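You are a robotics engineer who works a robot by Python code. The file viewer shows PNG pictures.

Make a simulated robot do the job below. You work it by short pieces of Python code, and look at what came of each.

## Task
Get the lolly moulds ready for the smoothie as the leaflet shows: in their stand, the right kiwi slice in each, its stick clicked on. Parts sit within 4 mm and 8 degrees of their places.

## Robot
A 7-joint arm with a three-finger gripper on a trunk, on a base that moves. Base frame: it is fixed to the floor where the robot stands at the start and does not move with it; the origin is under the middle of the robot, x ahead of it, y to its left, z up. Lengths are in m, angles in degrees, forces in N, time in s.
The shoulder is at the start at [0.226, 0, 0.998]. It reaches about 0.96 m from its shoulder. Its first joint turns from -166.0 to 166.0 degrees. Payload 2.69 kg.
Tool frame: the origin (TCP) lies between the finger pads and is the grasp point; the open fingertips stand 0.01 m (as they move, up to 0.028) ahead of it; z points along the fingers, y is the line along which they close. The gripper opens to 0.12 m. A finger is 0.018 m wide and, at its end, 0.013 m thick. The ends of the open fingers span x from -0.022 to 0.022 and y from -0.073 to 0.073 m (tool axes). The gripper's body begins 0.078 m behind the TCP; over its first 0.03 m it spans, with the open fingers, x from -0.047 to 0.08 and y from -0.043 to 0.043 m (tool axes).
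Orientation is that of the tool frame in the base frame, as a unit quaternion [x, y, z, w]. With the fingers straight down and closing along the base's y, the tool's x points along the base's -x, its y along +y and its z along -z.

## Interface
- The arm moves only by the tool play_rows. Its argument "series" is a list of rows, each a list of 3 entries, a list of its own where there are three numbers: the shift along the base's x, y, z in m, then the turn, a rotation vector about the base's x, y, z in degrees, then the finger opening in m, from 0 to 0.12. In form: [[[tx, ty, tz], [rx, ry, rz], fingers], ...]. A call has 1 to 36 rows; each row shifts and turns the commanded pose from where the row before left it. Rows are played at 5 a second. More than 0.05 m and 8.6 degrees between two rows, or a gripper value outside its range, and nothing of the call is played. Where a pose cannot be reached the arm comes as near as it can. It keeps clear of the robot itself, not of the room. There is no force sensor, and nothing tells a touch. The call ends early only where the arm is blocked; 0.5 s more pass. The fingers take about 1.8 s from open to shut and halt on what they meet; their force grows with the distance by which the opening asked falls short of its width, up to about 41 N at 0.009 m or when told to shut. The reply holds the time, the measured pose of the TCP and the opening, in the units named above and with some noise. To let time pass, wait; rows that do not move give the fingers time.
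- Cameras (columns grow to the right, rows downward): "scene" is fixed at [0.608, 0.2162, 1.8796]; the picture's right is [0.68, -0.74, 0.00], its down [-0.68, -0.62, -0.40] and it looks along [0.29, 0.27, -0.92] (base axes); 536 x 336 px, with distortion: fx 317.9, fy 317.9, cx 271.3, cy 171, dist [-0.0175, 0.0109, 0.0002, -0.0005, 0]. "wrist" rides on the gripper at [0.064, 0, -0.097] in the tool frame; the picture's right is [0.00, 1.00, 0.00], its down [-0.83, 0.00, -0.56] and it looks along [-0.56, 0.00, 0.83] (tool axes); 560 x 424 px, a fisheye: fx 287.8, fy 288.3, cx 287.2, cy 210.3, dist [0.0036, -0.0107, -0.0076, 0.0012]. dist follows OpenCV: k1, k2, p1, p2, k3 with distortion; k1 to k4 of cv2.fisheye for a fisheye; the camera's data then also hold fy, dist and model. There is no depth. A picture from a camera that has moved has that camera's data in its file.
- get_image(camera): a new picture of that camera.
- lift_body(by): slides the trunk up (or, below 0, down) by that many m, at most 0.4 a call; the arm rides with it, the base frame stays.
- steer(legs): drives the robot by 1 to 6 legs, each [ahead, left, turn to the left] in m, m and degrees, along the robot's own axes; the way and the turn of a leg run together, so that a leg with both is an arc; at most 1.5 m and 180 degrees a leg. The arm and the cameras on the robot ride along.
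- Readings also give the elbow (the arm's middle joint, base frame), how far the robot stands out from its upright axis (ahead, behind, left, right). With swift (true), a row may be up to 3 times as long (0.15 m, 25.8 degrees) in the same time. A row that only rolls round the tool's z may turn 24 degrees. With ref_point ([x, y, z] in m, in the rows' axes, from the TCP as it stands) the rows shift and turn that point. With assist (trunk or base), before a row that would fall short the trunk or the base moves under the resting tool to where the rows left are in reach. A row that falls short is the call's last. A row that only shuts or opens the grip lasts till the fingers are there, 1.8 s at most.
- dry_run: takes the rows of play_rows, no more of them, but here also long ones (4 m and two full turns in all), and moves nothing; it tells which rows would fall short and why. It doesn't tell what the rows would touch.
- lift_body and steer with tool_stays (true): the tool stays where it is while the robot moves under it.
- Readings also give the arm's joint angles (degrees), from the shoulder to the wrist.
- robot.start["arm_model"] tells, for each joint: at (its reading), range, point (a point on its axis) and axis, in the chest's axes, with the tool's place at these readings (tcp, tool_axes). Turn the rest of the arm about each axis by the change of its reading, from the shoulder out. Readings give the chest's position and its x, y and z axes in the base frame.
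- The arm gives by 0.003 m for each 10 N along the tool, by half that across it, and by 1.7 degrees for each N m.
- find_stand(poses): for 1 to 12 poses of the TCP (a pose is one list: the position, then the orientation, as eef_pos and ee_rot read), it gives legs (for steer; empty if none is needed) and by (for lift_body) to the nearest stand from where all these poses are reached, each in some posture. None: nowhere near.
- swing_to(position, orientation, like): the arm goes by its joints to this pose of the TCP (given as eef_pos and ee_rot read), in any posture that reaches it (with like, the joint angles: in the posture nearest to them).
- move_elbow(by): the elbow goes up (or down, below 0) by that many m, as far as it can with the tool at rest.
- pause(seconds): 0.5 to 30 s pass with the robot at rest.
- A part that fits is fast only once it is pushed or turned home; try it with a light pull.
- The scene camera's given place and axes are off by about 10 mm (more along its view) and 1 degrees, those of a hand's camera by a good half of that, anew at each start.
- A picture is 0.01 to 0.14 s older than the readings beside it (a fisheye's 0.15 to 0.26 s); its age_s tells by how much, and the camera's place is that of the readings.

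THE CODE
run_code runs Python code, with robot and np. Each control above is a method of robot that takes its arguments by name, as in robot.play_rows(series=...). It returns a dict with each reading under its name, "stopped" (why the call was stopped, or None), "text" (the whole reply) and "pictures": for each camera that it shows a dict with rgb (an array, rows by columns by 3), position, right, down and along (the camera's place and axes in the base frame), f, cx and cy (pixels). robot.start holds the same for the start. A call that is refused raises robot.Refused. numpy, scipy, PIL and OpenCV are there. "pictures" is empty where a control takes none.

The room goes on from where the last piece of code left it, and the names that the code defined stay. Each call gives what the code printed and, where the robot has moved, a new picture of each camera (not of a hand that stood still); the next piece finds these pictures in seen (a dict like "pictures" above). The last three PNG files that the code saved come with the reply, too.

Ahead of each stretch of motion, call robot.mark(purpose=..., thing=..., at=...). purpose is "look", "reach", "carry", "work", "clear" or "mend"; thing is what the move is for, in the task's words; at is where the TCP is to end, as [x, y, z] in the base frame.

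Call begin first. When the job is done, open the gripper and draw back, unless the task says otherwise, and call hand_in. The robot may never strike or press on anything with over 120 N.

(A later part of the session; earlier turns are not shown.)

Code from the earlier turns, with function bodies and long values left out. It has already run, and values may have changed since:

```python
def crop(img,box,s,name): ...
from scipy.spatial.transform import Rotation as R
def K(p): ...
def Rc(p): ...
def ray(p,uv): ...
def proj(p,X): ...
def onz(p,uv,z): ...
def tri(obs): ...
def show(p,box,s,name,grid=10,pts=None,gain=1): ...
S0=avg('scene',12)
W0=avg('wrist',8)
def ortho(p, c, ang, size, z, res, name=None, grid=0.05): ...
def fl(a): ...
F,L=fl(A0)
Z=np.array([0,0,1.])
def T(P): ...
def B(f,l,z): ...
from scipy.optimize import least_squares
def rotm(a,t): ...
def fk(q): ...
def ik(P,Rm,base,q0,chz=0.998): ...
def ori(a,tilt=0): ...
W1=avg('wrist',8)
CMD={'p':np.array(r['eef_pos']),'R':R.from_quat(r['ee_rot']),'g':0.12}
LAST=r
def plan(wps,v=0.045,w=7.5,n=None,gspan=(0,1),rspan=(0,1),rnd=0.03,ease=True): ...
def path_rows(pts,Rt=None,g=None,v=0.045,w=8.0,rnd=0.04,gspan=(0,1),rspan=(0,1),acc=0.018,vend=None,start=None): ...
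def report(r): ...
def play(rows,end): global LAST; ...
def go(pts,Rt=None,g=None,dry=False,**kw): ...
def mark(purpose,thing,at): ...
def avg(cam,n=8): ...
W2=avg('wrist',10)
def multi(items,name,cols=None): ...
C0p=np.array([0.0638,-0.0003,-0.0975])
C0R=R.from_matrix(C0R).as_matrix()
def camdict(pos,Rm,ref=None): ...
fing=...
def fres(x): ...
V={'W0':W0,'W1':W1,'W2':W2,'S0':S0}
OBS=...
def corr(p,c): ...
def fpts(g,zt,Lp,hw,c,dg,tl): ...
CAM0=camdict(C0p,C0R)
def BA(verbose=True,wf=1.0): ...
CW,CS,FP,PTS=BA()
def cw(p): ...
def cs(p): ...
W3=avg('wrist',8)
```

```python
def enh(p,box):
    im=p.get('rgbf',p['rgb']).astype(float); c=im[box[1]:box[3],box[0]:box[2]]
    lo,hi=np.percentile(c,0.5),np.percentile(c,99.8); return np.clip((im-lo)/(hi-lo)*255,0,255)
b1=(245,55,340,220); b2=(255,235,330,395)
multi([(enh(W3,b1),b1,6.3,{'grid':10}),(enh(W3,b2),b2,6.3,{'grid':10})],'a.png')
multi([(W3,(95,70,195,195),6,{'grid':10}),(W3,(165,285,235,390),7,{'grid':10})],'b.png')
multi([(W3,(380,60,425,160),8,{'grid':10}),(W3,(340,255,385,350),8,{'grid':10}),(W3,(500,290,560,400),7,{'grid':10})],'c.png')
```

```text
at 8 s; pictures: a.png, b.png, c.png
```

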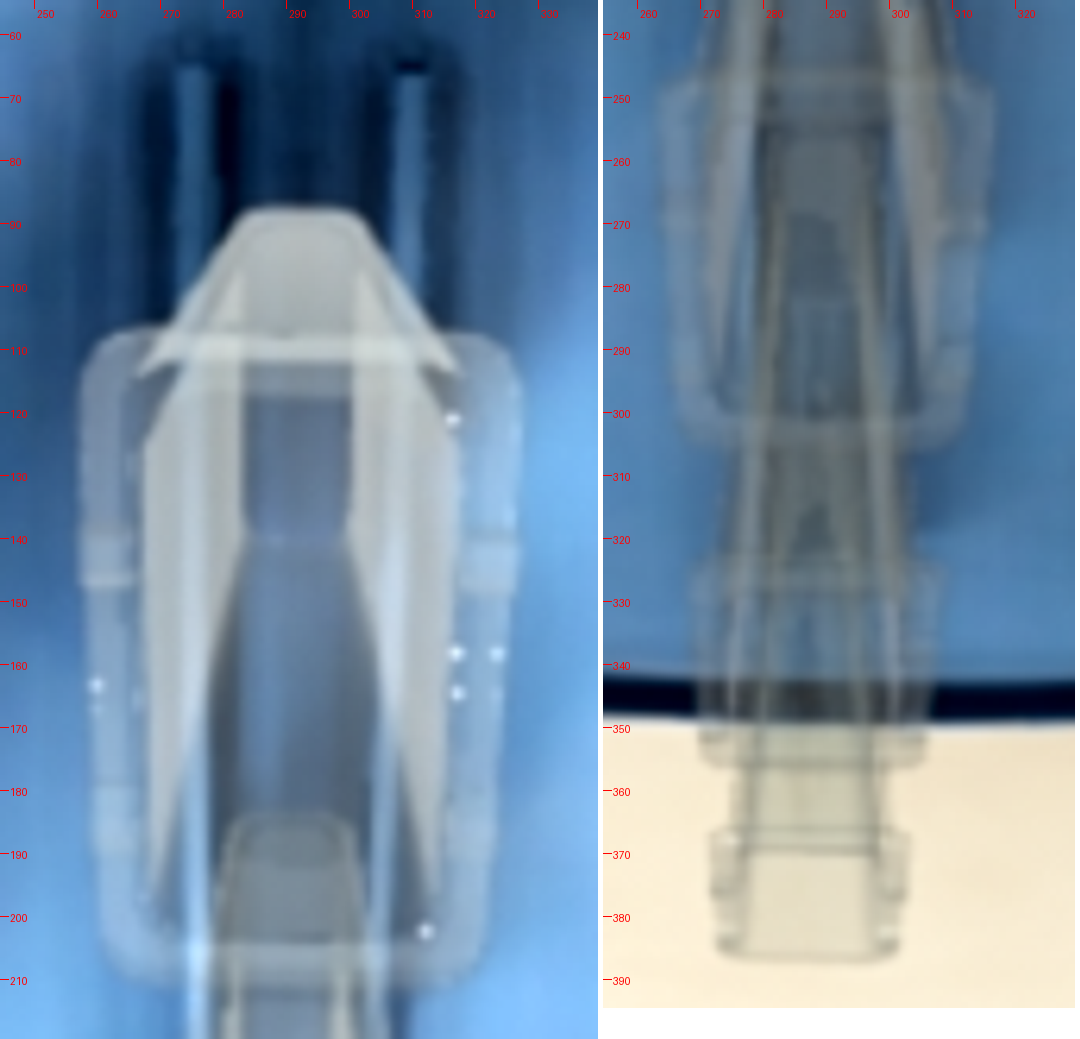

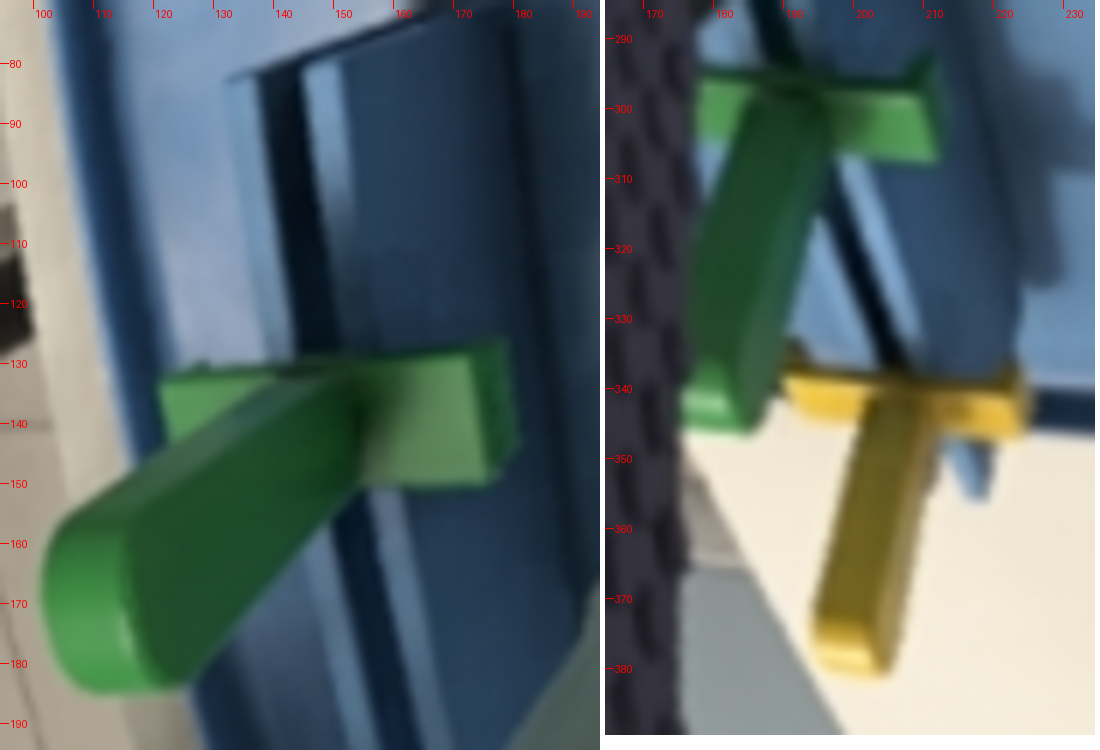

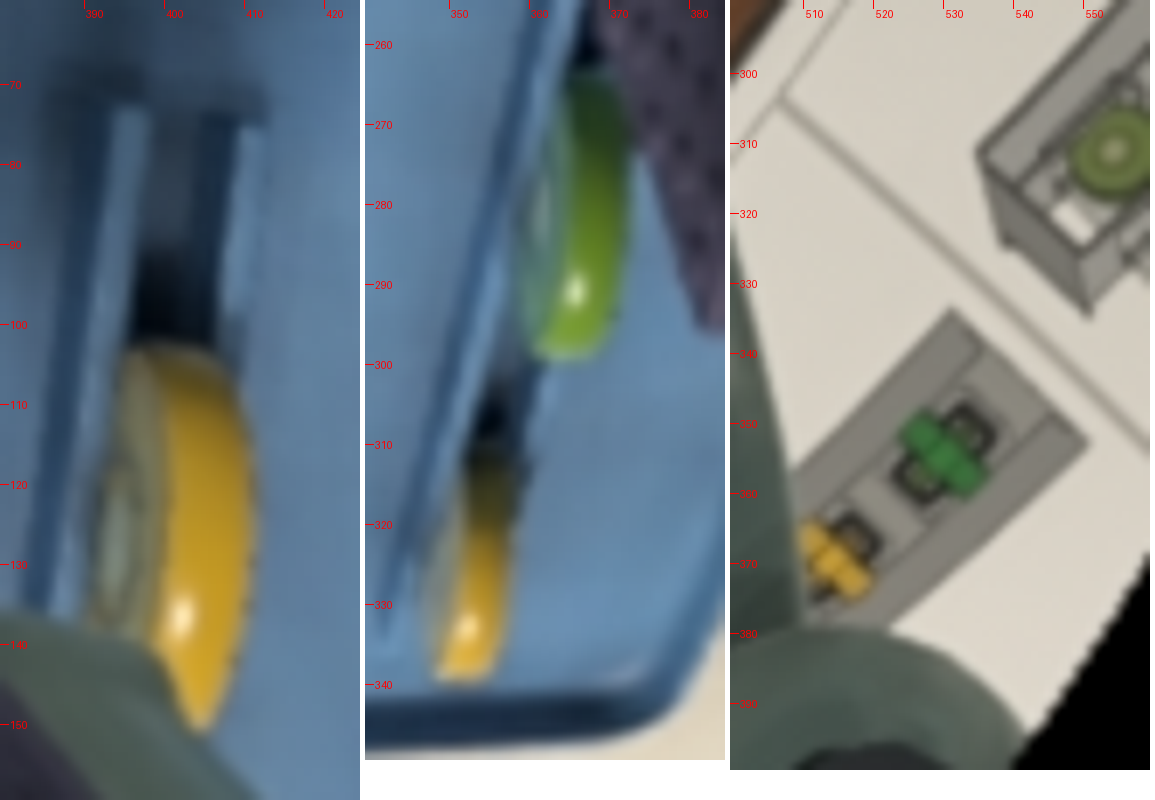

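```python
V['W3']=W3
for k,uv in {'railn':(275.5,64.8),'railf':(310,66),'s1fl':(172.3,128.5),'s1fr':(174.8,150.5),'m1nl':(257,106.5),'m1fl':(327.8,107.5),'m1fr':(321.5,211.3),'m1nr':(260.8,211),'s3':(181,341.5),'s4':(199.5,376.5),'s1':(108.5,171)}.items(): OBS[k]['W3']=uv
OBS['k1face']={'W3':(393.8,125),'W1':(63.5,215)}
OBS['srailn']={'W3':(134.8,82.3),'W1':(46.5,125.3)}
OBS['srailf']={'W3':(148,80),'W1':(47.7,132)}
OBS['s3fl']={'W3':(209.5,297.7),'W2':(258,319.5)}
OBS['s3fr']={'W3':(212.2,307.7),'W2':(258.8,325.3)}
OBS['m2nr']={'W3':(267,305.5),'W2':(303.5,325)}
OBS['m2fr']={'W3':(312.5,305.7),'W2':(329,325)}
OBS['m4nr']={'W3':(272.3,386.7),'W2':(300.3,377.7)}
OBS['m4fr']={'W3':(301.5,387.3),'W2':(320.3,377.7)}
CW,CS,FP,PTS=BA()
for nm,c in {'m1':[(257,106.5),(327.8,107.5),(321.5,211.3),(260.8,211)],'m2':[(263,247),(317.3,247),(312.5,305.7),(267,305.5)],'m3':[(268.5,323.5),(308.7,323.5),(306,356.3),(269.7,356)],'m4':[(271.3,365.7),(303.3,366),(301.5,387.3),(272.3,386.7)]}.items():
    P=T(onz(cw(W3),c,0.875)); print(nm,P.mean(0).round(4),P[:,:2].round(4).tolist())
```

```text
cost 45.737337147797504
wrist shift in tool mm [-4.8 -2.1 11.7] rot cam deg [ 0.33 -0.45 -0.58] sd [0.3 0.6 1.2] [0.14 0.12 0.08]
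scene [  2.2  -1.9 -15.1] [ 0.12  0.27 -0.65]
finger [0.0263 0.0464 0.0087 0.013  0.0007 0.0016 0.0014 0.0096]
[('W0', 's1', array([ 1.7, -1. ])), ('W1', 'foot_o', array([0.2, 1. ])), ('W2', 's1fl', array([-1. ,  0.2])), ('W2', 's3', array([ 1. , -0.9])), ('W2', 'm1nr', array([-1. ,  1.2]))]
finger rms 0.6109205923171792
foot_o [0.2186 0.1031 0.7828]
foot_i [0.222  0.0909 0.7799]
s1 [-0.0709 -0.0779  0.8853]
s1fl [-0.0491 -0.0714  0.834 ]
s1fr [-0.0494 -0.087   0.8346]
railn [ 0.0163 -0.0355  0.7912]
railf [ 0.0419 -0.0353  0.7911]
leafBL [0.2341 0.0871 0.8808]
s2 [-0.0691 -0.1638  0.8839]
s3 [-0.0656 -0.2492  0.8836]
s4 [-0.0649 -0.3327  0.8832]
k1 [ 0.115  -0.0763  0.7994]
k2 [ 0.115  -0.1601  0.8033]
k3 [ 0.1189 -0.2459  0.8012]
k4 [ 0.1218 -0.3315  0.7992]
m1nl [ 0.0124 -0.0483  0.8752]
m1fl [ 0.0454 -0.0475  0.8758]
m1fr [ 0.0476 -0.1063  0.8747]
m1nr [ 0.0137 -0.1071  0.8748]
k1face [ 0.1087 -0.0739  0.8005]
srailn [-0.0761 -0.038   0.8298]
srailf [-0.0657 -0.0376  0.8296]
s3fl [-0.0451 -0.2398  0.835 ]
s3fr [-0.0455 -0.2582  0.8335]
m2nr [ 0.0162 -0.1855  0.8807]
m2fr [ 0.0496 -0.1925  0.8749]
m4nr [ 0.0186 -0.3325  0.8872]
m4fr [ 0.0519 -0.3464  0.8818]
m1 [ 0.0295 -0.0774  0.875 ] [[0.0121, -0.0484], [0.0453, -0.0477], [0.0473, -0.1062], [0.0132, -0.1073]]
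m2 [ 0.0316 -0.1628  0.875 ] [[0.0139, -0.1339], [0.0473, -0.1326], [0.0496, -0.1917], [0.0154, -0.1929]]
m3 [ 0.0331 -0.2466  0.875 ] [[0.0161, -0.2177], [0.0488, -0.2161], [0.0514, -0.2757], [0.0161, -0.2769]]
m4 [ 0.0346 -0.3311  0.875 ] [[0.0174, -0.2998], [0.0504, -0.2986], [0.053, -0.3629], [0.0177, -0.3631]]
at 8 s; pictures: none, as the robot has not moved
```

```python
def grip(g,n=1):
    return play([[[0,0,0],[0,0,0],float(g)]]*n,{'g':g})
def cat(*segs):
    rows=[];st=dict(CMD)
    for s in segs:
        if s[0]=='g': rows+=[[[0,0,0],[0,0,0],float(s[1])]]*(s[2] if len(s)>2 else 1); st=dict(st,g=s[1])
        else:
            rr,st=path_rows(s[0],start=st,**(s[1] if len(s)>1 else {})); rows+=rr
    return rows,st
mark("reach","lolly mould",B(0.0297,-0.0773,0.883))
play(*cat(([B(0.0297,-0.0773,0.883)],dict(g=0.046,acc=0.012)),('g',0.028)))
W4=avg('wrist',6)
show(W4,(140,80,440,340),3.6,'a.png',grid=10)
```

```text
t 10.0 stopped None T [ 0.0311 -0.0755  0.8827] err mm [ 1.4  1.8 -0.3] dR [-0.28  0.21  0.34] gap 0.033 J [93.6, 100.9, -73.2, 132.1, -70.6, 95.1, -41.2] elb [-0.22 -0.33  1.08] base [0.4082, 0.351, 24.7] chest z 0.9985
at 10 s; pictures: scene, wrist, a.png
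```

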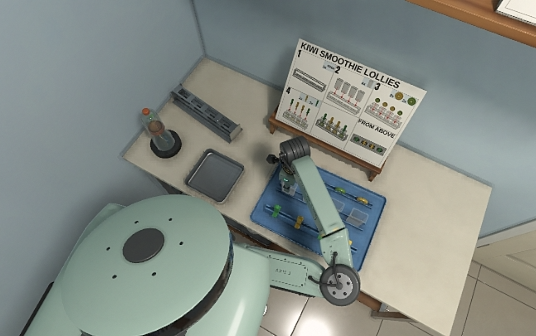

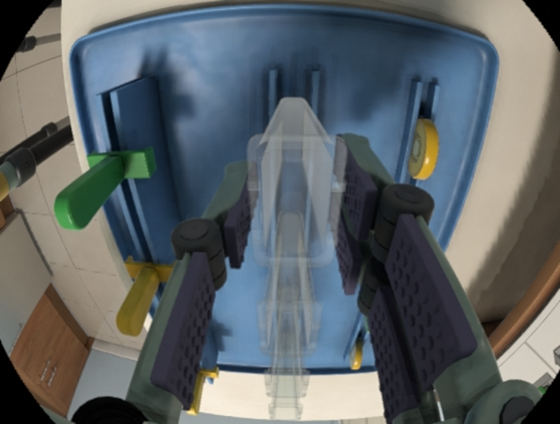

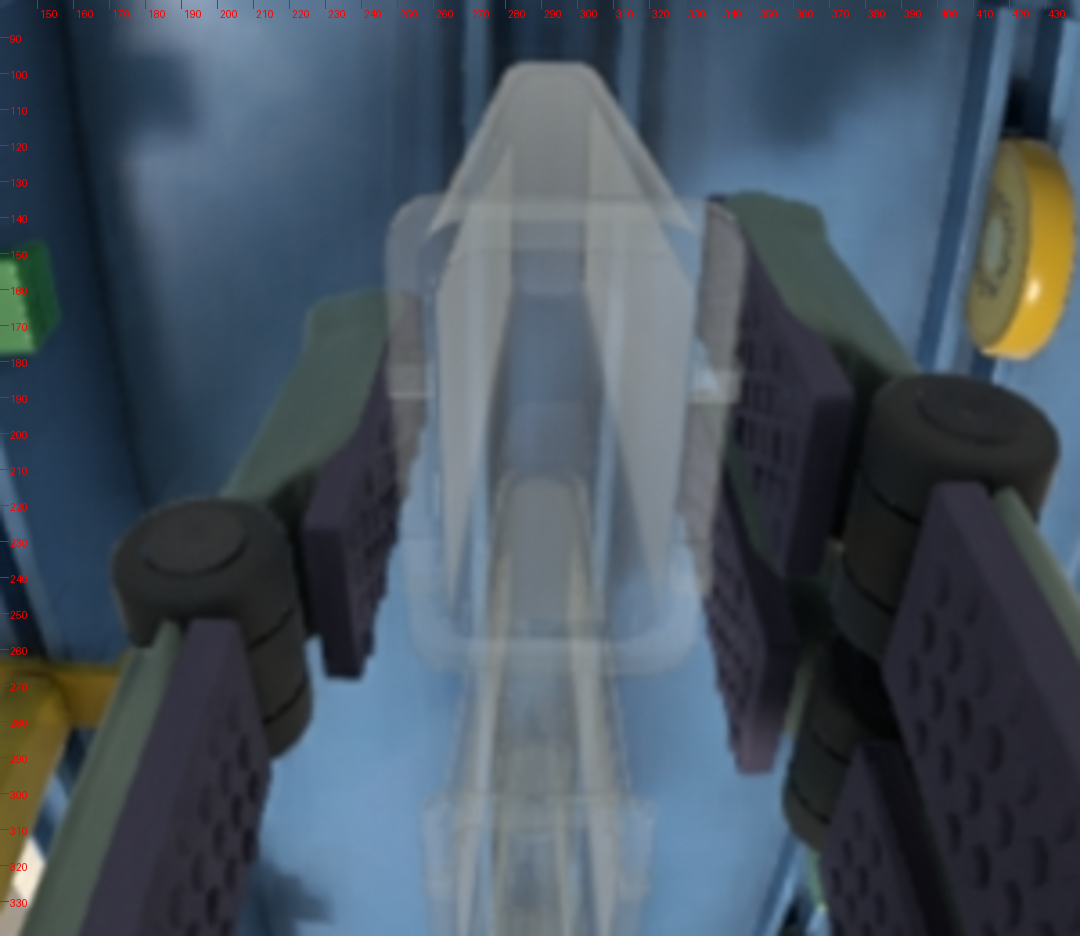

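```python
def tool_of(p):
    # true tool pose from the picture's (uncorrected) camera pose
    Rt=Rc(p)@C0R.T; return p['position']-Rt@C0p, Rt
def intool(p,uv,zt):
    cam=corr(CAM0,CW); return onz(cam,uv,zt)
t,Rt=tool_of(W4); print('tool',T(t).round(4))
P=T(onz(cw(W4),[(246,133.5),(348,135),(333.5,267),(254,266)],0.875)); print(P.round(4),P.mean(0))
print(intool(W4,[(246,133.5),(348,135),(333.5,267),(254,266)],t[2]-0.875).round(4))
print('bottom',T(tri([(cw(W4),(291.5,96.5)),(cw(W2),(316.5,187.3))])[0]).round(4))
print('bottle top',T(tri([(cw(W1),(419.5,326)),(cs(S0),(146,111))])[0]).round(3))
print('skirt W1',T(onz(cw(W1),[(372,10),(356,75)],0)).round(3),'W0',T(onz(cw(W0),[(449,30),(457,125)],0)).round(3),'S0',T(onz(cs(S0),[(147,255),(125,285)],0)).round(3))
print('table left edge',T(onz(cw(W1),[(464,129),(346,350)],0.781)).round(3))
show(W1,(300,0,500,424),2.4,'a.png',grid=20)
ortho(cw(W1),B(0.16,0.37,0),15,(0.40,0.16),0.838,0.00035,'b.png',0.02)
ortho(cs(S0),B(0.16,0.37,0),15,(0.40,0.16),0.838,0.00035,'c.png',0.02)
```

```text
tool [ 0.0307 -0.0744  0.8821]
[[ 0.0126 -0.0465  0.875 ]
 [ 0.0471 -0.0453  0.875 ]
 [ 0.0499 -0.1067  0.875 ]
 [ 0.0138 -0.1079  0.875 ]] [ 0.03088218 -0.07658748  0.875     ]
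[[ 0.0285 -0.0172  0.0071]
 [ 0.0286  0.0174  0.0071]
 [-0.0328  0.0182  0.0071]
 [-0.0328 -0.0178  0.0071]]
bottom [ 0.0284 -0.05    0.7883]
bottle top [-0.02   0.436  1.014]
skirt W1 [[-0.398  0.571  0.   ]
 [-0.122  0.568  0.   ]] W0 [[-0.542  0.561  0.   ]
 [-0.111  0.56   0.   ]] S0 [[-0.434  0.558  0.   ]
 [-0.626  0.567  0.   ]]
table left edge [[-0.147  0.558  0.781]
 [ 0.428  0.552  0.781]]
at 10 s; pictures: a.png, b.png, c.png
```

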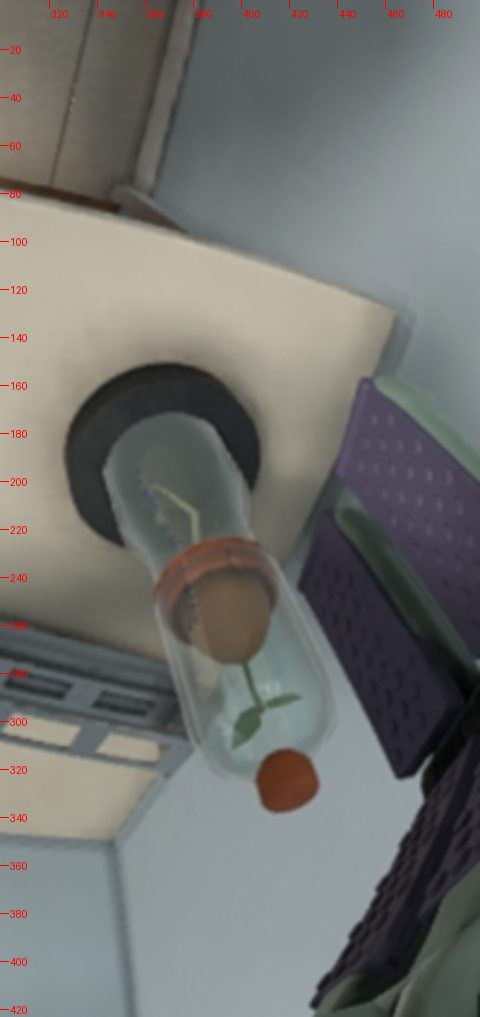

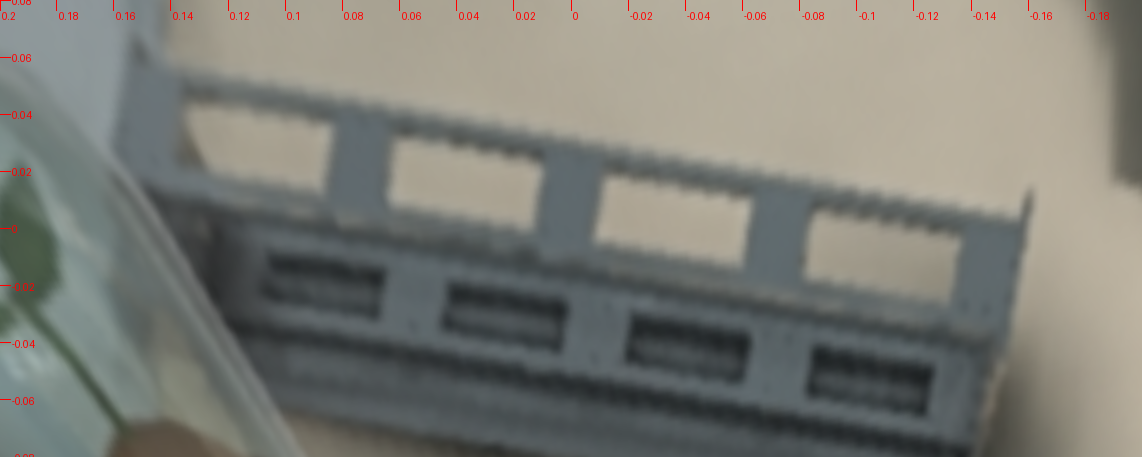

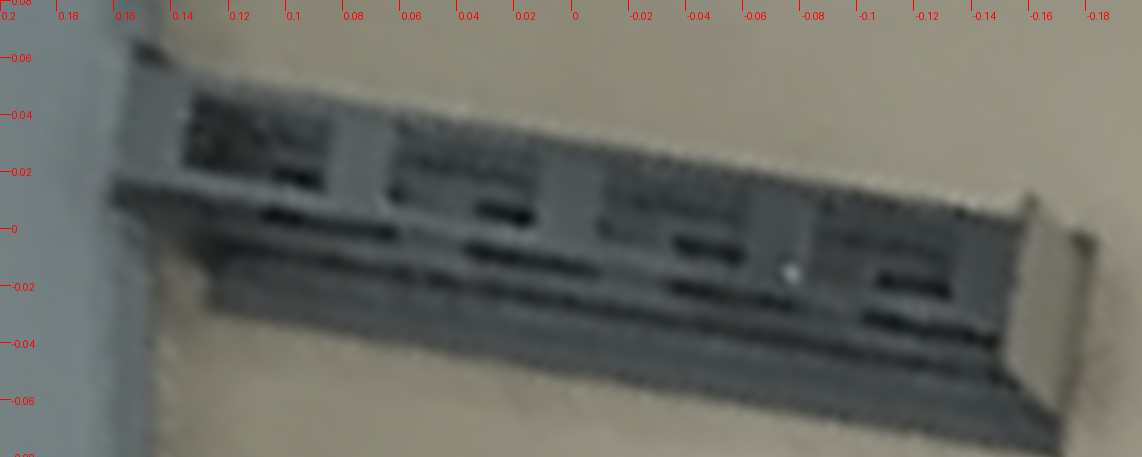

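```python
b1=(235,60,360,280)
cam=cw(W4)
def rect(c,a,hl,hf,z): 
    f,l=fl(a); C=B(c[0],c[1],z); return np.array([C+sf*hf*f+sl*hl*l for sf,sl in ((-1,1),(1,1),(1,-1),(-1,-1))])
def outline(P,n=12): return np.concatenate([np.linspace(P[i],P[(i+1)%len(P)],n,endpoint=False) for i in range(len(P))])
O1=outline(rect((0.0297,-0.0773),16.4,0.0294,0.0168,0.875))
multi([(enh(W4,b1),b1,4.8,{'grid':10,'pts':proj(cam,O1)}),(W4,(50,80,170,240),5,{'grid':10,'pts':proj(cam,[PTS[k] for k in ('s1','s1fl','s1fr','srailn','srailf')])})],'a.png')
print(proj(cam,[PTS[k] for k in ('railn','railf','s1fl','s1fr','k1face')]).round(1))
# wall corner (vertical line) from two views
def vline(obs):
    A=[];b=[]
    for p,uv in obs:
        d=ray(p,uv)[0][:2]; d/=np.linalg.norm(d); n=np.array([-d[1],d[0]]); A.append(n); b.append(n@p['position'][:2])
    return np.linalg.lstsq(np.array(A),np.array(b),rcond=None)[0]
multi([(enh(S0,(180,0,230,70)),(180,0,230,70),10,{'grid':5}),(enh(W1,(325,335,385,424)),(325,335,385,424),8,{'grid':5})],'b.png')
```

```text
[[272.8  73.6]
 [315.7  75.1]
 [147.2 154.3]
 [151.2 180.2]
 [413.2 148.1]]
at 10 s; pictures: a.png, b.png
```

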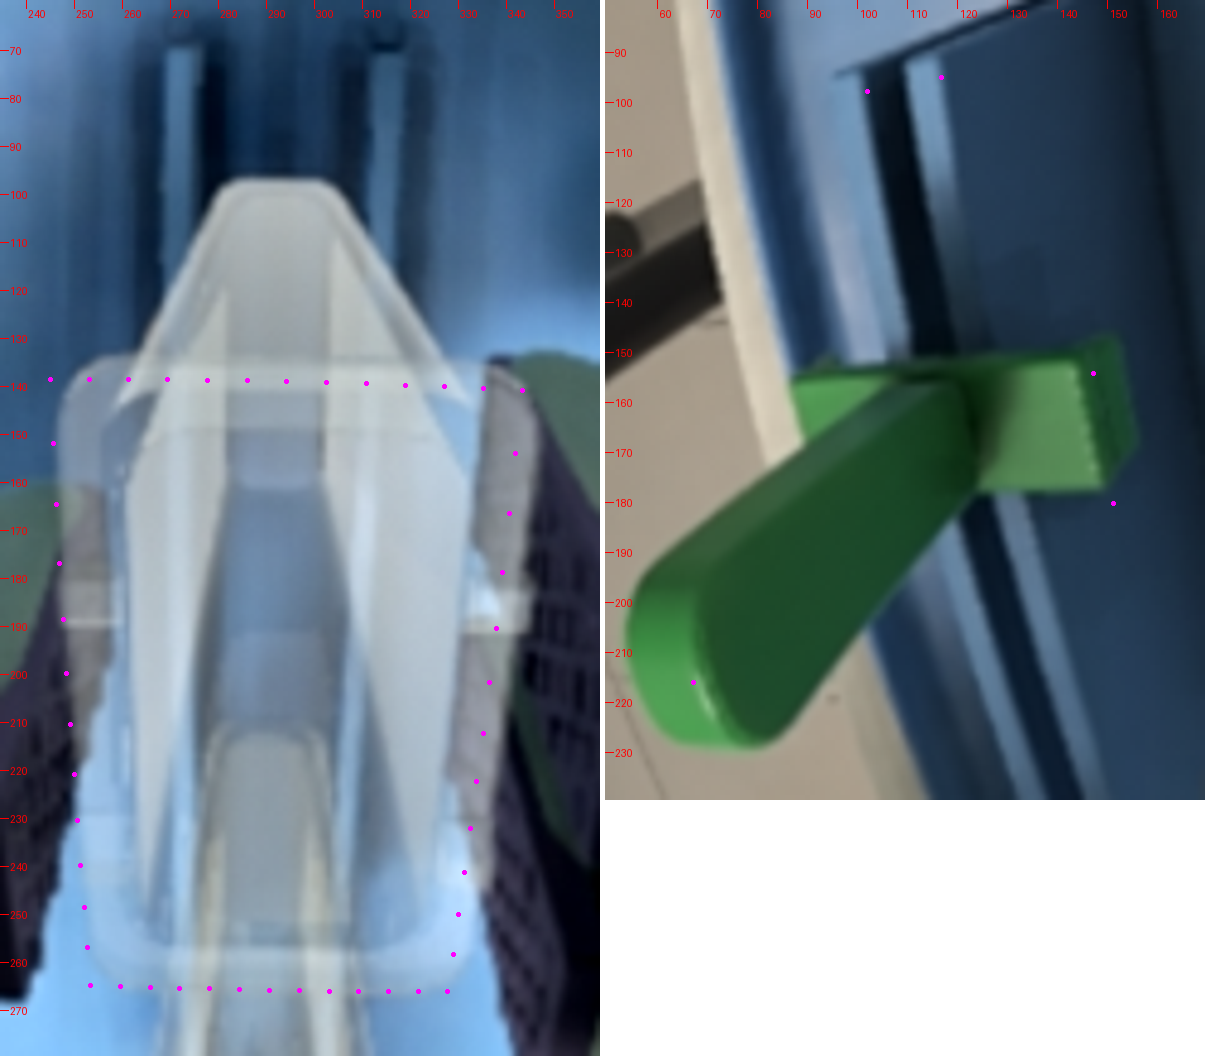

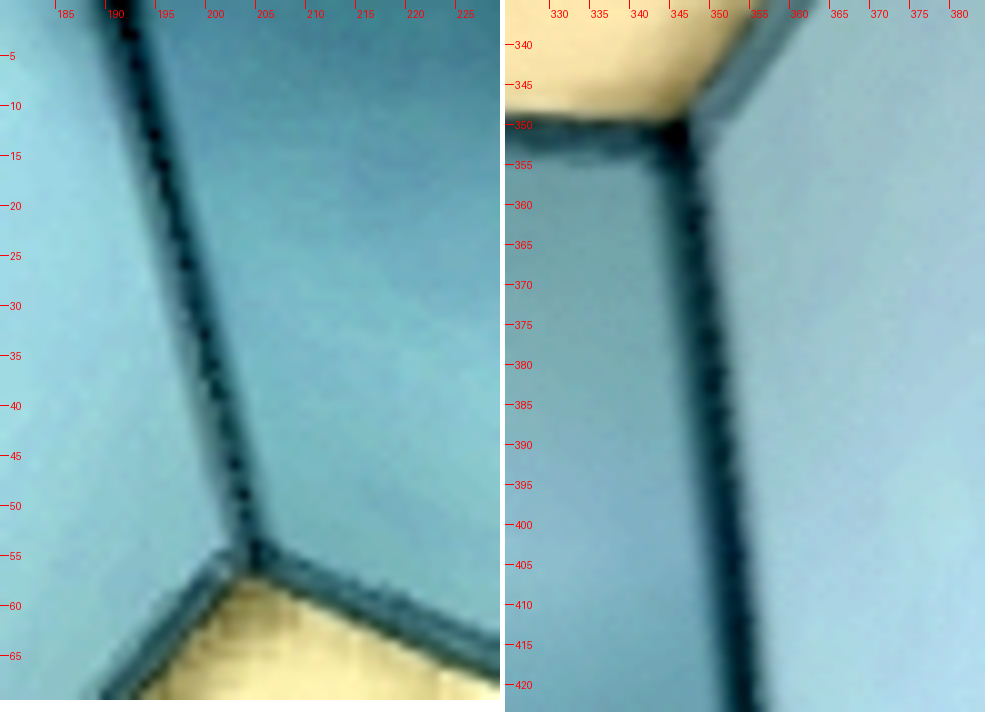

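```python
print('wall corner',T(np.r_[vline([(cs(S0),(198.5,27)),(cw(W1),(351.5,390))]),0]).round(3))
print('cmd',T(CMD['p']).round(4))
for i in range(4):
    r=robot.pause(seconds=0.5); p=robot.get_image(camera='wrist')['pictures']['wrist']; t,Rt=tool_of(p)
    print(r['time_s'],T(r['eef_pos']).round(4),np.degrees((R.from_quat(r['ee_rot'])*CMD['R'].inv()).as_rotvec()).round(2),'| pic',T(t).round(4),np.degrees((R.from_matrix(Rt)*CMD['R'].inv()).as_rotvec()).round(2),r['joint angles'],r['chest position'],r['finger_gap'])
t,Rt=tool_of(W4); print(T(t).round(4),np.degrees((R.from_matrix(Rt)*CMD['R'].inv()).as_rotvec()).round(2))
```

```text
wall corner [0.459 0.566 0.   ]
cmd [ 0.0297 -0.0773  0.883 ]
10.5 [ 0.0311 -0.0755  0.8827] [-0.28  0.21  0.34] | pic [ 0.0307 -0.0745  0.8821] [-0.18  0.04  0.36] [93.6, 100.9, -73.2, 132.1, -70.6, 95.1, -41.2] [0.5219, 0.3995, 0.9985] 0.033
11.0 [ 0.0311 -0.0755  0.8827] [-0.28  0.21  0.34] | pic [ 0.0307 -0.0744  0.8821] [-0.18  0.04  0.37] [93.6, 100.9, -73.2, 132.1, -70.6, 95.1, -41.2] [0.5219, 0.3995, 0.9985] 0.033
11.5 [ 0.0311 -0.0755  0.8827] [-0.28  0.21  0.34] | pic [ 0.0307 -0.0744  0.8821] [-0.18  0.04  0.36] [93.6, 100.9, -73.2, 132.1, -70.6, 95.1, -41.2] [0.5219, 0.3995, 0.9985] 0.033
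12.1 [ 0.0311 -0.0755  0.8827] [-0.28  0.21  0.34] | pic [ 0.0307 -0.0744  0.8821] [-0.18  0.04  0.37] [93.6, 100.9, -73.2, 132.1, -70.6, 95.1, -41.2] [0.5219, 0.3995, 0.9985] 0.033
[ 0.0307 -0.0744  0.8821] [-0.19  0.04  0.36]
at 12 s; pictures: scene, wrist
```

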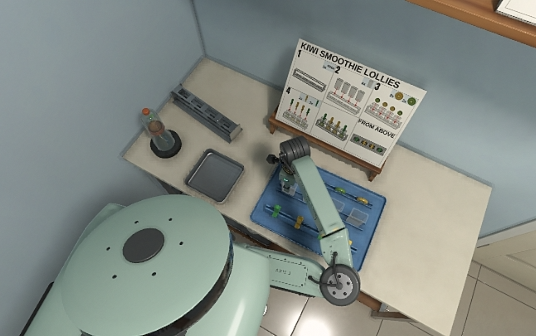

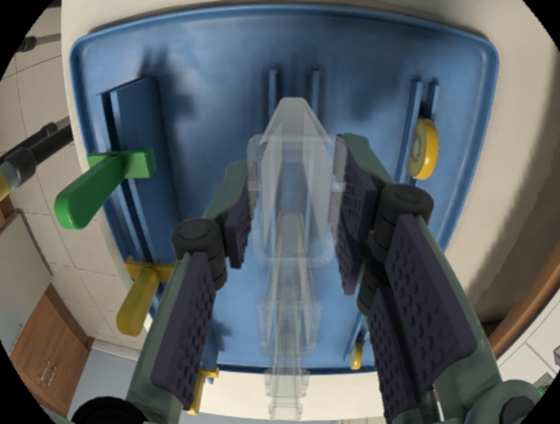

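```python
def snap(n=6):
    p=avg('wrist',n); p['cmd']=dict(CMD); p['read']=(np.array(LAST['eef_pos']),R.from_quat(LAST['ee_rot'])); p['gap']=LAST['finger_gap']
    t,Rt=tool_of(p); p['pic']=(t,R.from_matrix(Rt))
    t2=(t+p['read'][0]+CMD['p'])/3; R2=R.concatenate([p['pic'][1],p['read'][1],CMD['R']]).mean().as_matrix()
    p['position']=t2+R2@C0p; p['right'],p['down'],p['along']=(R2@C0R).T
    print('pic-cmd mm',((T(t)-T(CMD['p']))*1000).round(1),np.degrees((p['pic'][1]*CMD['R'].inv()).as_rotvec()).round(2))
    return p
pts=[B(0.0297,-0.0773,0.935),B(0.11,0.15,0.97),B(0.178,0.407,0.975),B(0.178,0.409,0.957)]
go(pts,ori(5.5),dry=True,rspan=(0.12,0.85))
mark("carry","lolly mould",B(0.178,0.409,0.885))
go(pts,ori(5.5),rspan=(0.12,0.85),acc=0.012,rnd=[0.04,0.1,0.03])
W5=snap()
show(W5,(170,20,420,340),3.3,'a.png',grid=10)
```

```text
15 every row is in reach
t 15.7 stopped None T [0.177  0.4095 0.9581] err mm [-1.   0.5  1.1] dR [-0.16 -0.01 -0.07] gap 0.033 J [4.3, 112.1, -91.4, 65.9, -69.2, 97.8, -8.2] elb [0.04 0.08 1.13] base [0.4082, 0.3509, 24.7] chest z 0.9985
pic-cmd mm [ 0.7 -0.4  0.4] [-0.32 -0.04 -0.02]
at 16 s; pictures: scene, wrist, a.png
```

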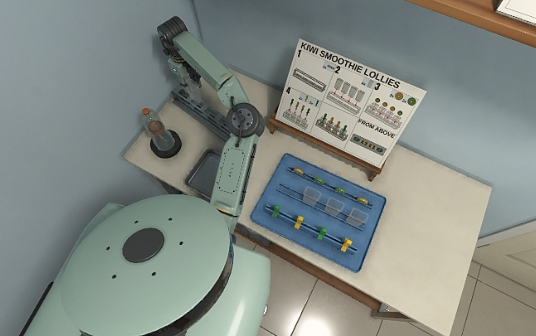

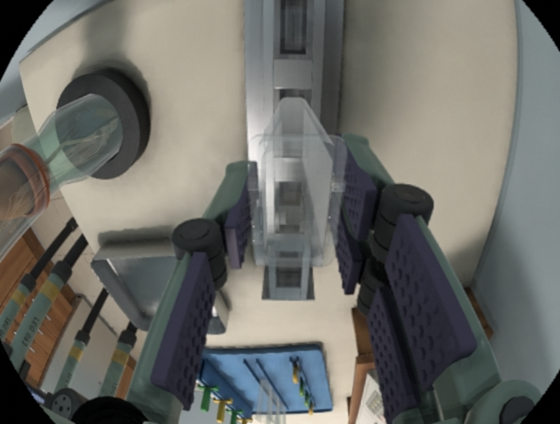

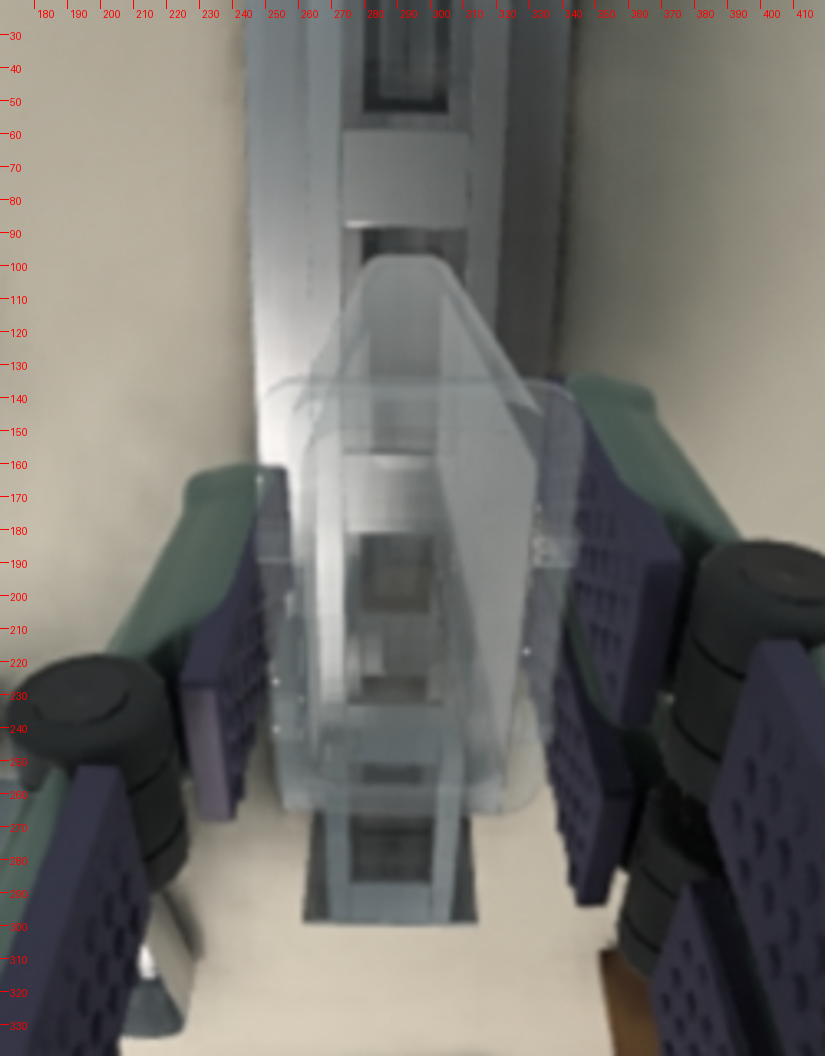

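```python
cam=cw(W5)
SA=5.5
SL={1:(0.190,0.481),2:(0.178,0.4075),3:(0.1655,0.334),4:(0.153,0.2605)}
pp=np.concatenate([rect(SL[k],SA,0.026,0.013,0.838) for k in SL])
b1=(235,0,350,170);b2=(245,145,335,310)
multi([(enh(W5,b1),b1,6.2,{'grid':10,'pts':proj(cam,pp)}),(enh(W5,b2),b2,6.2,{'grid':10,'pts':proj(cam,pp)})],'a.png')
ortho(cam,B(0.1717,0.371,0),SA,(0.36,0.10),0.838,0.0003,'b.png',0.01)
```

```text
at 16 s; pictures: a.png, b.png
```

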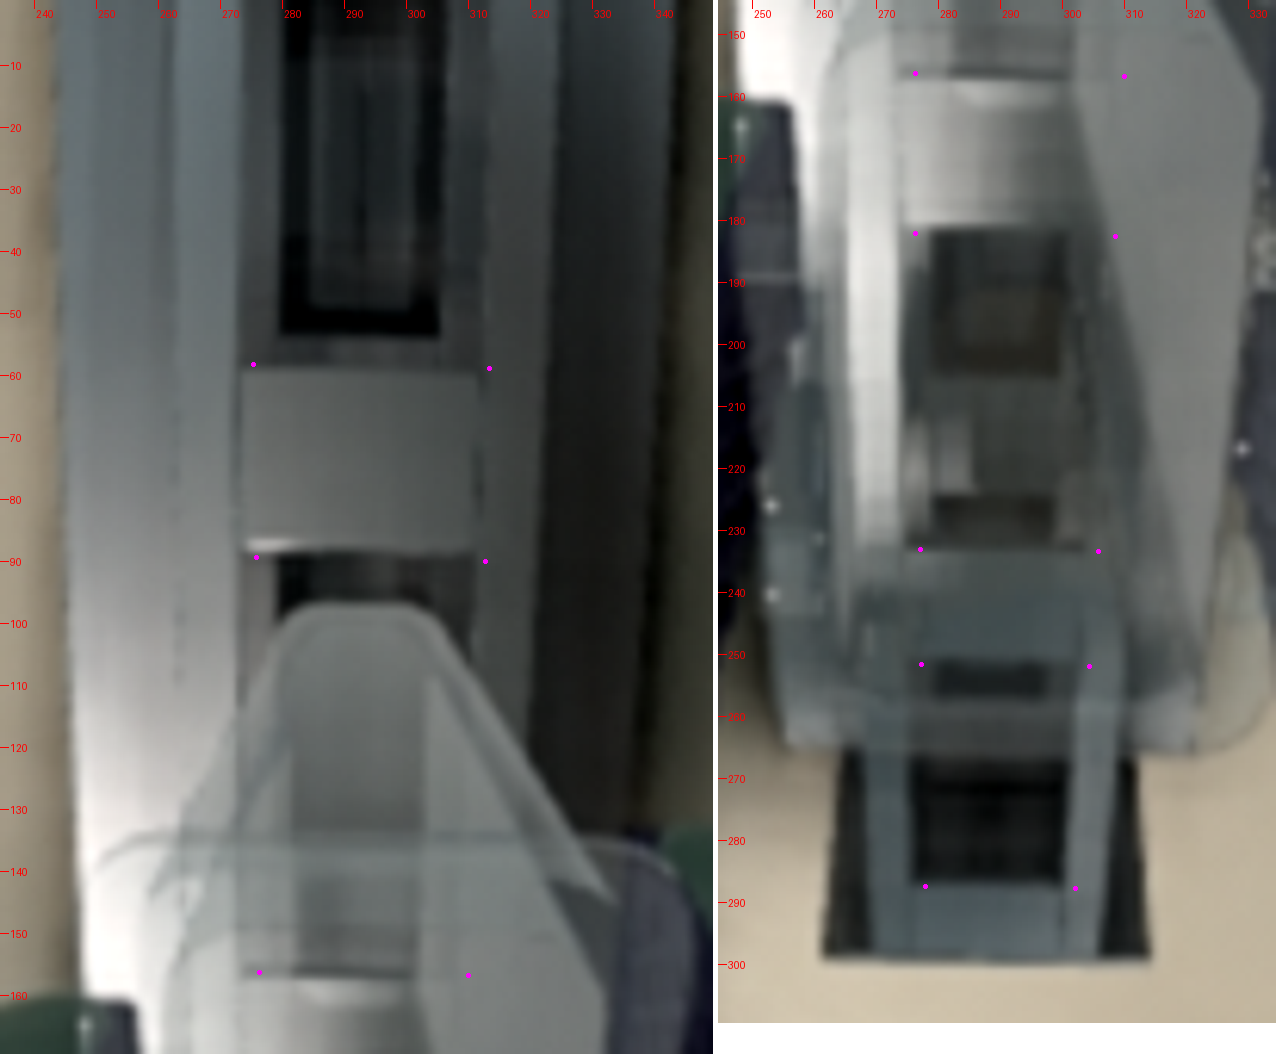

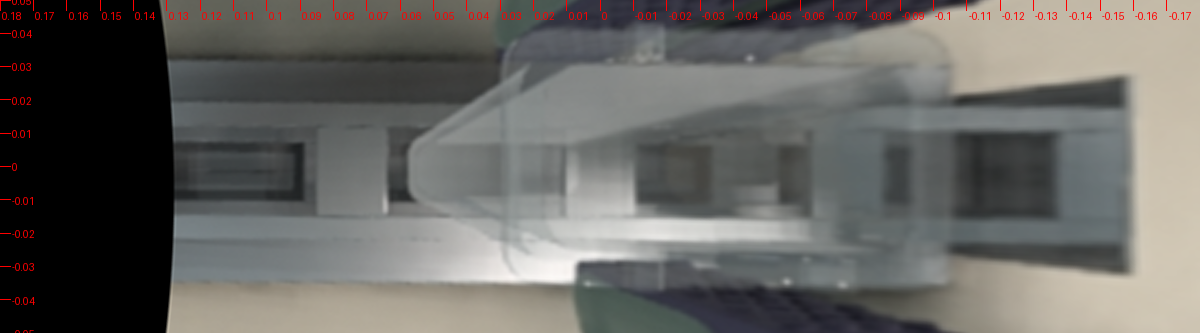

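```python
for zt in (0.093,0.097): print(zt,intool(W5,[(278.5,99),(305,99),(291.5,96.5),(291.5,161)],zt).round(4).tolist())
for zt in (0.004,0.007): print(zt,intool(W5,[(246.5,150),(346.5,150),(252,240),(337,240),(296,134),(294,266.3)],zt).round(4).tolist())
# lower plate
X,e=tri([(cam,(279.3,54)),(cw(W1),(341,287))]); print(T(X).round(4),e)
X,e=tri([(cam,(273.5,58.8)),(cw(W1),(345.5,304.8))]); print(T(X).round(4),e)
X,e=tri([(cam,(275.7,286.7)),(cw(W1),(215.5,273.5))]); print(T(X).round(4),e)
X,e=tri([(cam,(278.3,204.8)),(cw(W1),(304.5,278.3))]); print(T(X).round(4),e)
X,e=tri([(cam,(278.5,224.3)),(cw(W1),(291,275))]); print(T(X).round(4),e)
for z in (0.80,0.805): print(T(onz(cam,[(279.3,54),(305.3,54.3),(278.3,204.8),(300,205),(278.5,224.3),(299,224.5)],z)).round(4).tolist())
print(T(onz(cam,[(273.5,58.8),(311.3,59.3),(273.7,88.4),(311,89),(274,156.8),(274.3,181),(275,232.7),(275.5,250.7),(275.7,286.7),(300.3,287)],0.838)).round(4).tolist())
```

```text
0.093 [[0.0231, -0.0097, 0.093], [0.0233, 0.0067, 0.093], [0.0248, -0.0017, 0.093], [-0.0193, -0.0011, 0.093]]
0.097 [[0.0223, -0.0099, 0.097], [0.0225, 0.0069, 0.097], [0.024, -0.0017, 0.097], [-0.021, -0.0011, 0.097]]
0.004 [[0.0236, -0.0169, 0.004], [0.0242, 0.0167, 0.004], [-0.015, -0.0172, 0.004], [-0.0144, 0.0173, 0.004], [0.0294, -0.0004, 0.004], [-0.0294, 0.0002, 0.004]]
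0.007 [[0.0225, -0.0174, 0.007], [0.0231, 0.0173, 0.007], [-0.0174, -0.0177, 0.007], [-0.0169, 0.018, 0.007], [0.0284, -0.0003, 0.007], [-0.0324, 0.0002, 0.007]]
[0.1747 0.457  0.7937] [np.float64(0.0015929646589379481), np.float64(0.0015929646589377697)]
[0.1717 0.4572 0.8378] [np.float64(0.0002496351682040862), np.float64(0.00024963516820402027)]
[0.1338 0.2378 0.8377] [np.float64(0.0004300633353508145), np.float64(0.00043006333535082177)]
[0.1429 0.3597 0.8335] [np.float64(0.022669419511317256), np.float64(0.022669419511317145)]
[0.1401 0.3386 0.8327] [np.float64(0.02177893562458433), np.float64(0.021778935624584304)]
[[0.1744, 0.4587, 0.8], [0.195, 0.4553, 0.8], [0.1491, 0.3166, 0.8], [0.1706, 0.3131, 0.8], [0.1451, 0.2927, 0.8], [0.1663, 0.2893, 0.8]]
[[0.1746, 0.4589, 0.805], [0.1948, 0.4555, 0.805], [0.1498, 0.3197, 0.805], [0.1709, 0.3163, 0.805], [0.1459, 0.2963, 0.805], [0.1667, 0.293, 0.805]]
[[0.1716, 0.4574, 0.838], [0.1971, 0.4532, 0.838], [0.1681, 0.4363, 0.838], [0.1939, 0.4319, 0.838], [0.1591, 0.384, 0.838], [0.1555, 0.3631, 0.838], [0.1466, 0.3113, 0.838], [0.1431, 0.2898, 0.838], [0.1337, 0.2387, 0.838], [0.1597, 0.2344, 0.838]]
at 16 s; pictures: none, as the robot has not moved
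```

```python
SA=5.25
SL={1:(0.1888,0.4814),2:(0.1763,0.4083),3:(0.1637,0.3355),4:(0.1511,0.2627)}
go([B(0.1771,0.4079,0.94),B(0.1771,0.4079,0.884)],ori(SA),v=0.014,acc=0.008,vend=0.005,rspan=(0,0.3))
W6=snap()
multi([(W5,(220,60,370,300),3.8,{'grid':10}),(W6,(220,60,370,300),3.8,{'grid':10})],'a.png')
```

```text
t 17.3 stopped None T [0.1773 0.4077 0.8846] err mm [ 0.2 -0.2  0.6] dR [-0.17  0.15  0.26] gap 0.033 J [6.3, 106.9, -94.3, 71.9, -72.5, 91.4, -5.8] elb [0.05 0.07 1.1 ] base [0.4081, 0.351, 24.7] chest z 0.9985
pic-cmd mm [ 0.6  0.9 -1. ] [-0.17  0.07  0.25]
at 17 s; pictures: scene, wrist, a.png
```

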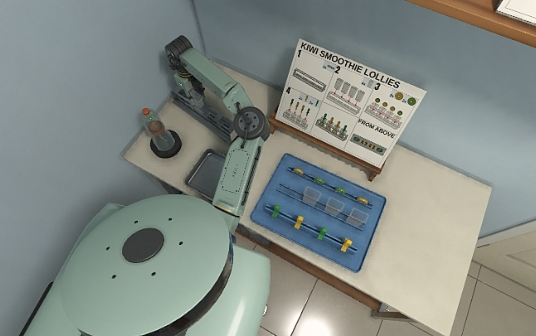

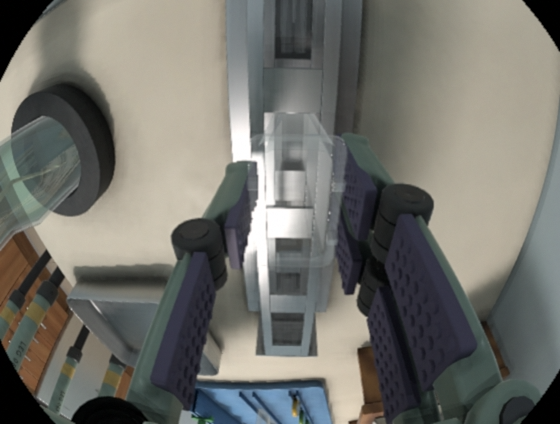

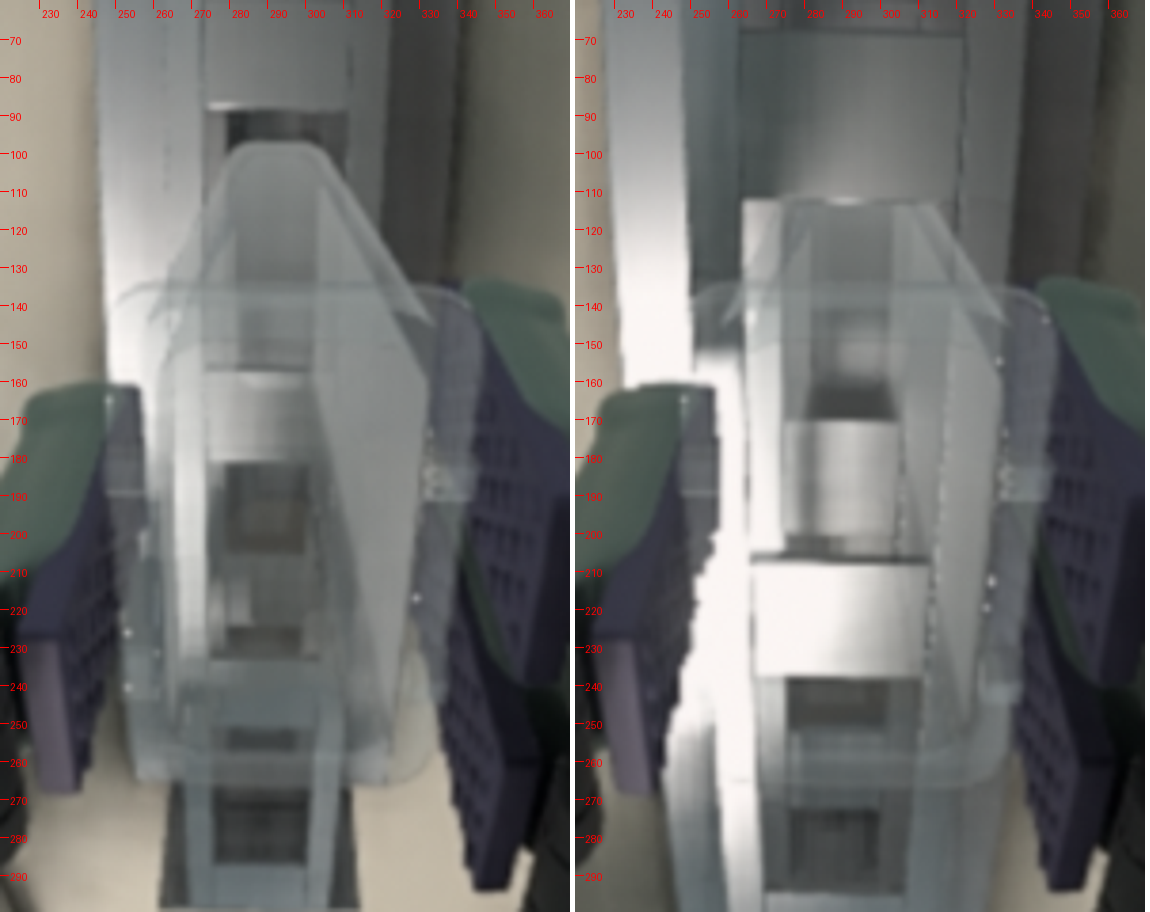

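```python
def ori(a,tilt=0):
    f,l=fl(a); t=np.radians(tilt); x=l*np.cos(t)+Z*np.sin(t); z=-Z*np.cos(t)+l*np.sin(t); y=np.cross(z,x); return R.from_matrix(np.array([x,y,z]).T)
MO={2:(0.0318,-0.1624),3:(0.0338,-0.2468),4:(0.0359,-0.3312)}
mark("clear","lolly mould",B(0.1771,0.4079,0.93))
grip(0.05)
W7=snap(4)
# with the lean, the rim's centre shall lie 8 mm ahead of the TCP
def tcp_for(P,Rt,off): return P-Rt.apply(off)
Rt=ori(16.4,20)
tgt=tcp_for(B(*MO[2],0.8785),Rt,[0,0,0.006]); print(T(tgt))
pts=[B(0.1771,0.4079,0.95),B(0.09,0.1,0.965),tgt+Z*0.075+L*0.03,tgt+Z*0.04]
go(pts,Rt,0.055,dry=True,rspan=(0.1,0.9))
mark("reach","lolly mould",tgt)
go(pts,Rt,0.055,rspan=(0.1,0.9),rnd=[0.035,0.1,0.05])
W8=snap()
cam=cw(W8)
pp=np.concatenate([outline(rect(MO[k],16.4,0.0294,0.017,0.8785),6) for k in MO])
b1=(230,80,360,330)
multi([(W6,(230,80,360,300),4,{'grid':10}),(W7,(230,80,360,300),4,{'grid':10})],'b.png')
multi([(enh(W8,b1),b1,4.3,{'grid':10,'pts':proj(cam,pp)})],'a.png')
```

```text
t 18.1 stopped None T [0.1769 0.4082 0.883 ] err mm [-0.2  0.3 -1. ] dR [-0.17  0.15  0.18] gap 0.0504 J [6.4, 106.9, -94.4, 72.1, -72.5, 91.3, -5.7] elb [0.05 0.07 1.1 ] base [0.4082, 0.351, 24.7] chest z 0.9984
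pic-cmd mm [ 1.4 -0.3 -1.4] [-0.11  0.09  0.15]
[ 0.03185014 -0.16445151  0.88413816]
17 every row is in reach
t 22.0 stopped None T [ 0.0326 -0.164   0.9228] err mm [ 0.7  0.4 -1.3] dR [0.16 0.   0.11] gap 0.0548 J [105.2, 93.1, -69.5, 115.8, -59.0, 99.0, -64.7] elb [-0.29 -0.34  1.03] base [0.4081, 0.351, 24.7] chest z 1.0006
pic-cmd mm [ 1.8  1.2 -2.4] [-0.03 -0.1   0.09]
at 22 s; pictures: scene, wrist, b.png, a.png
```

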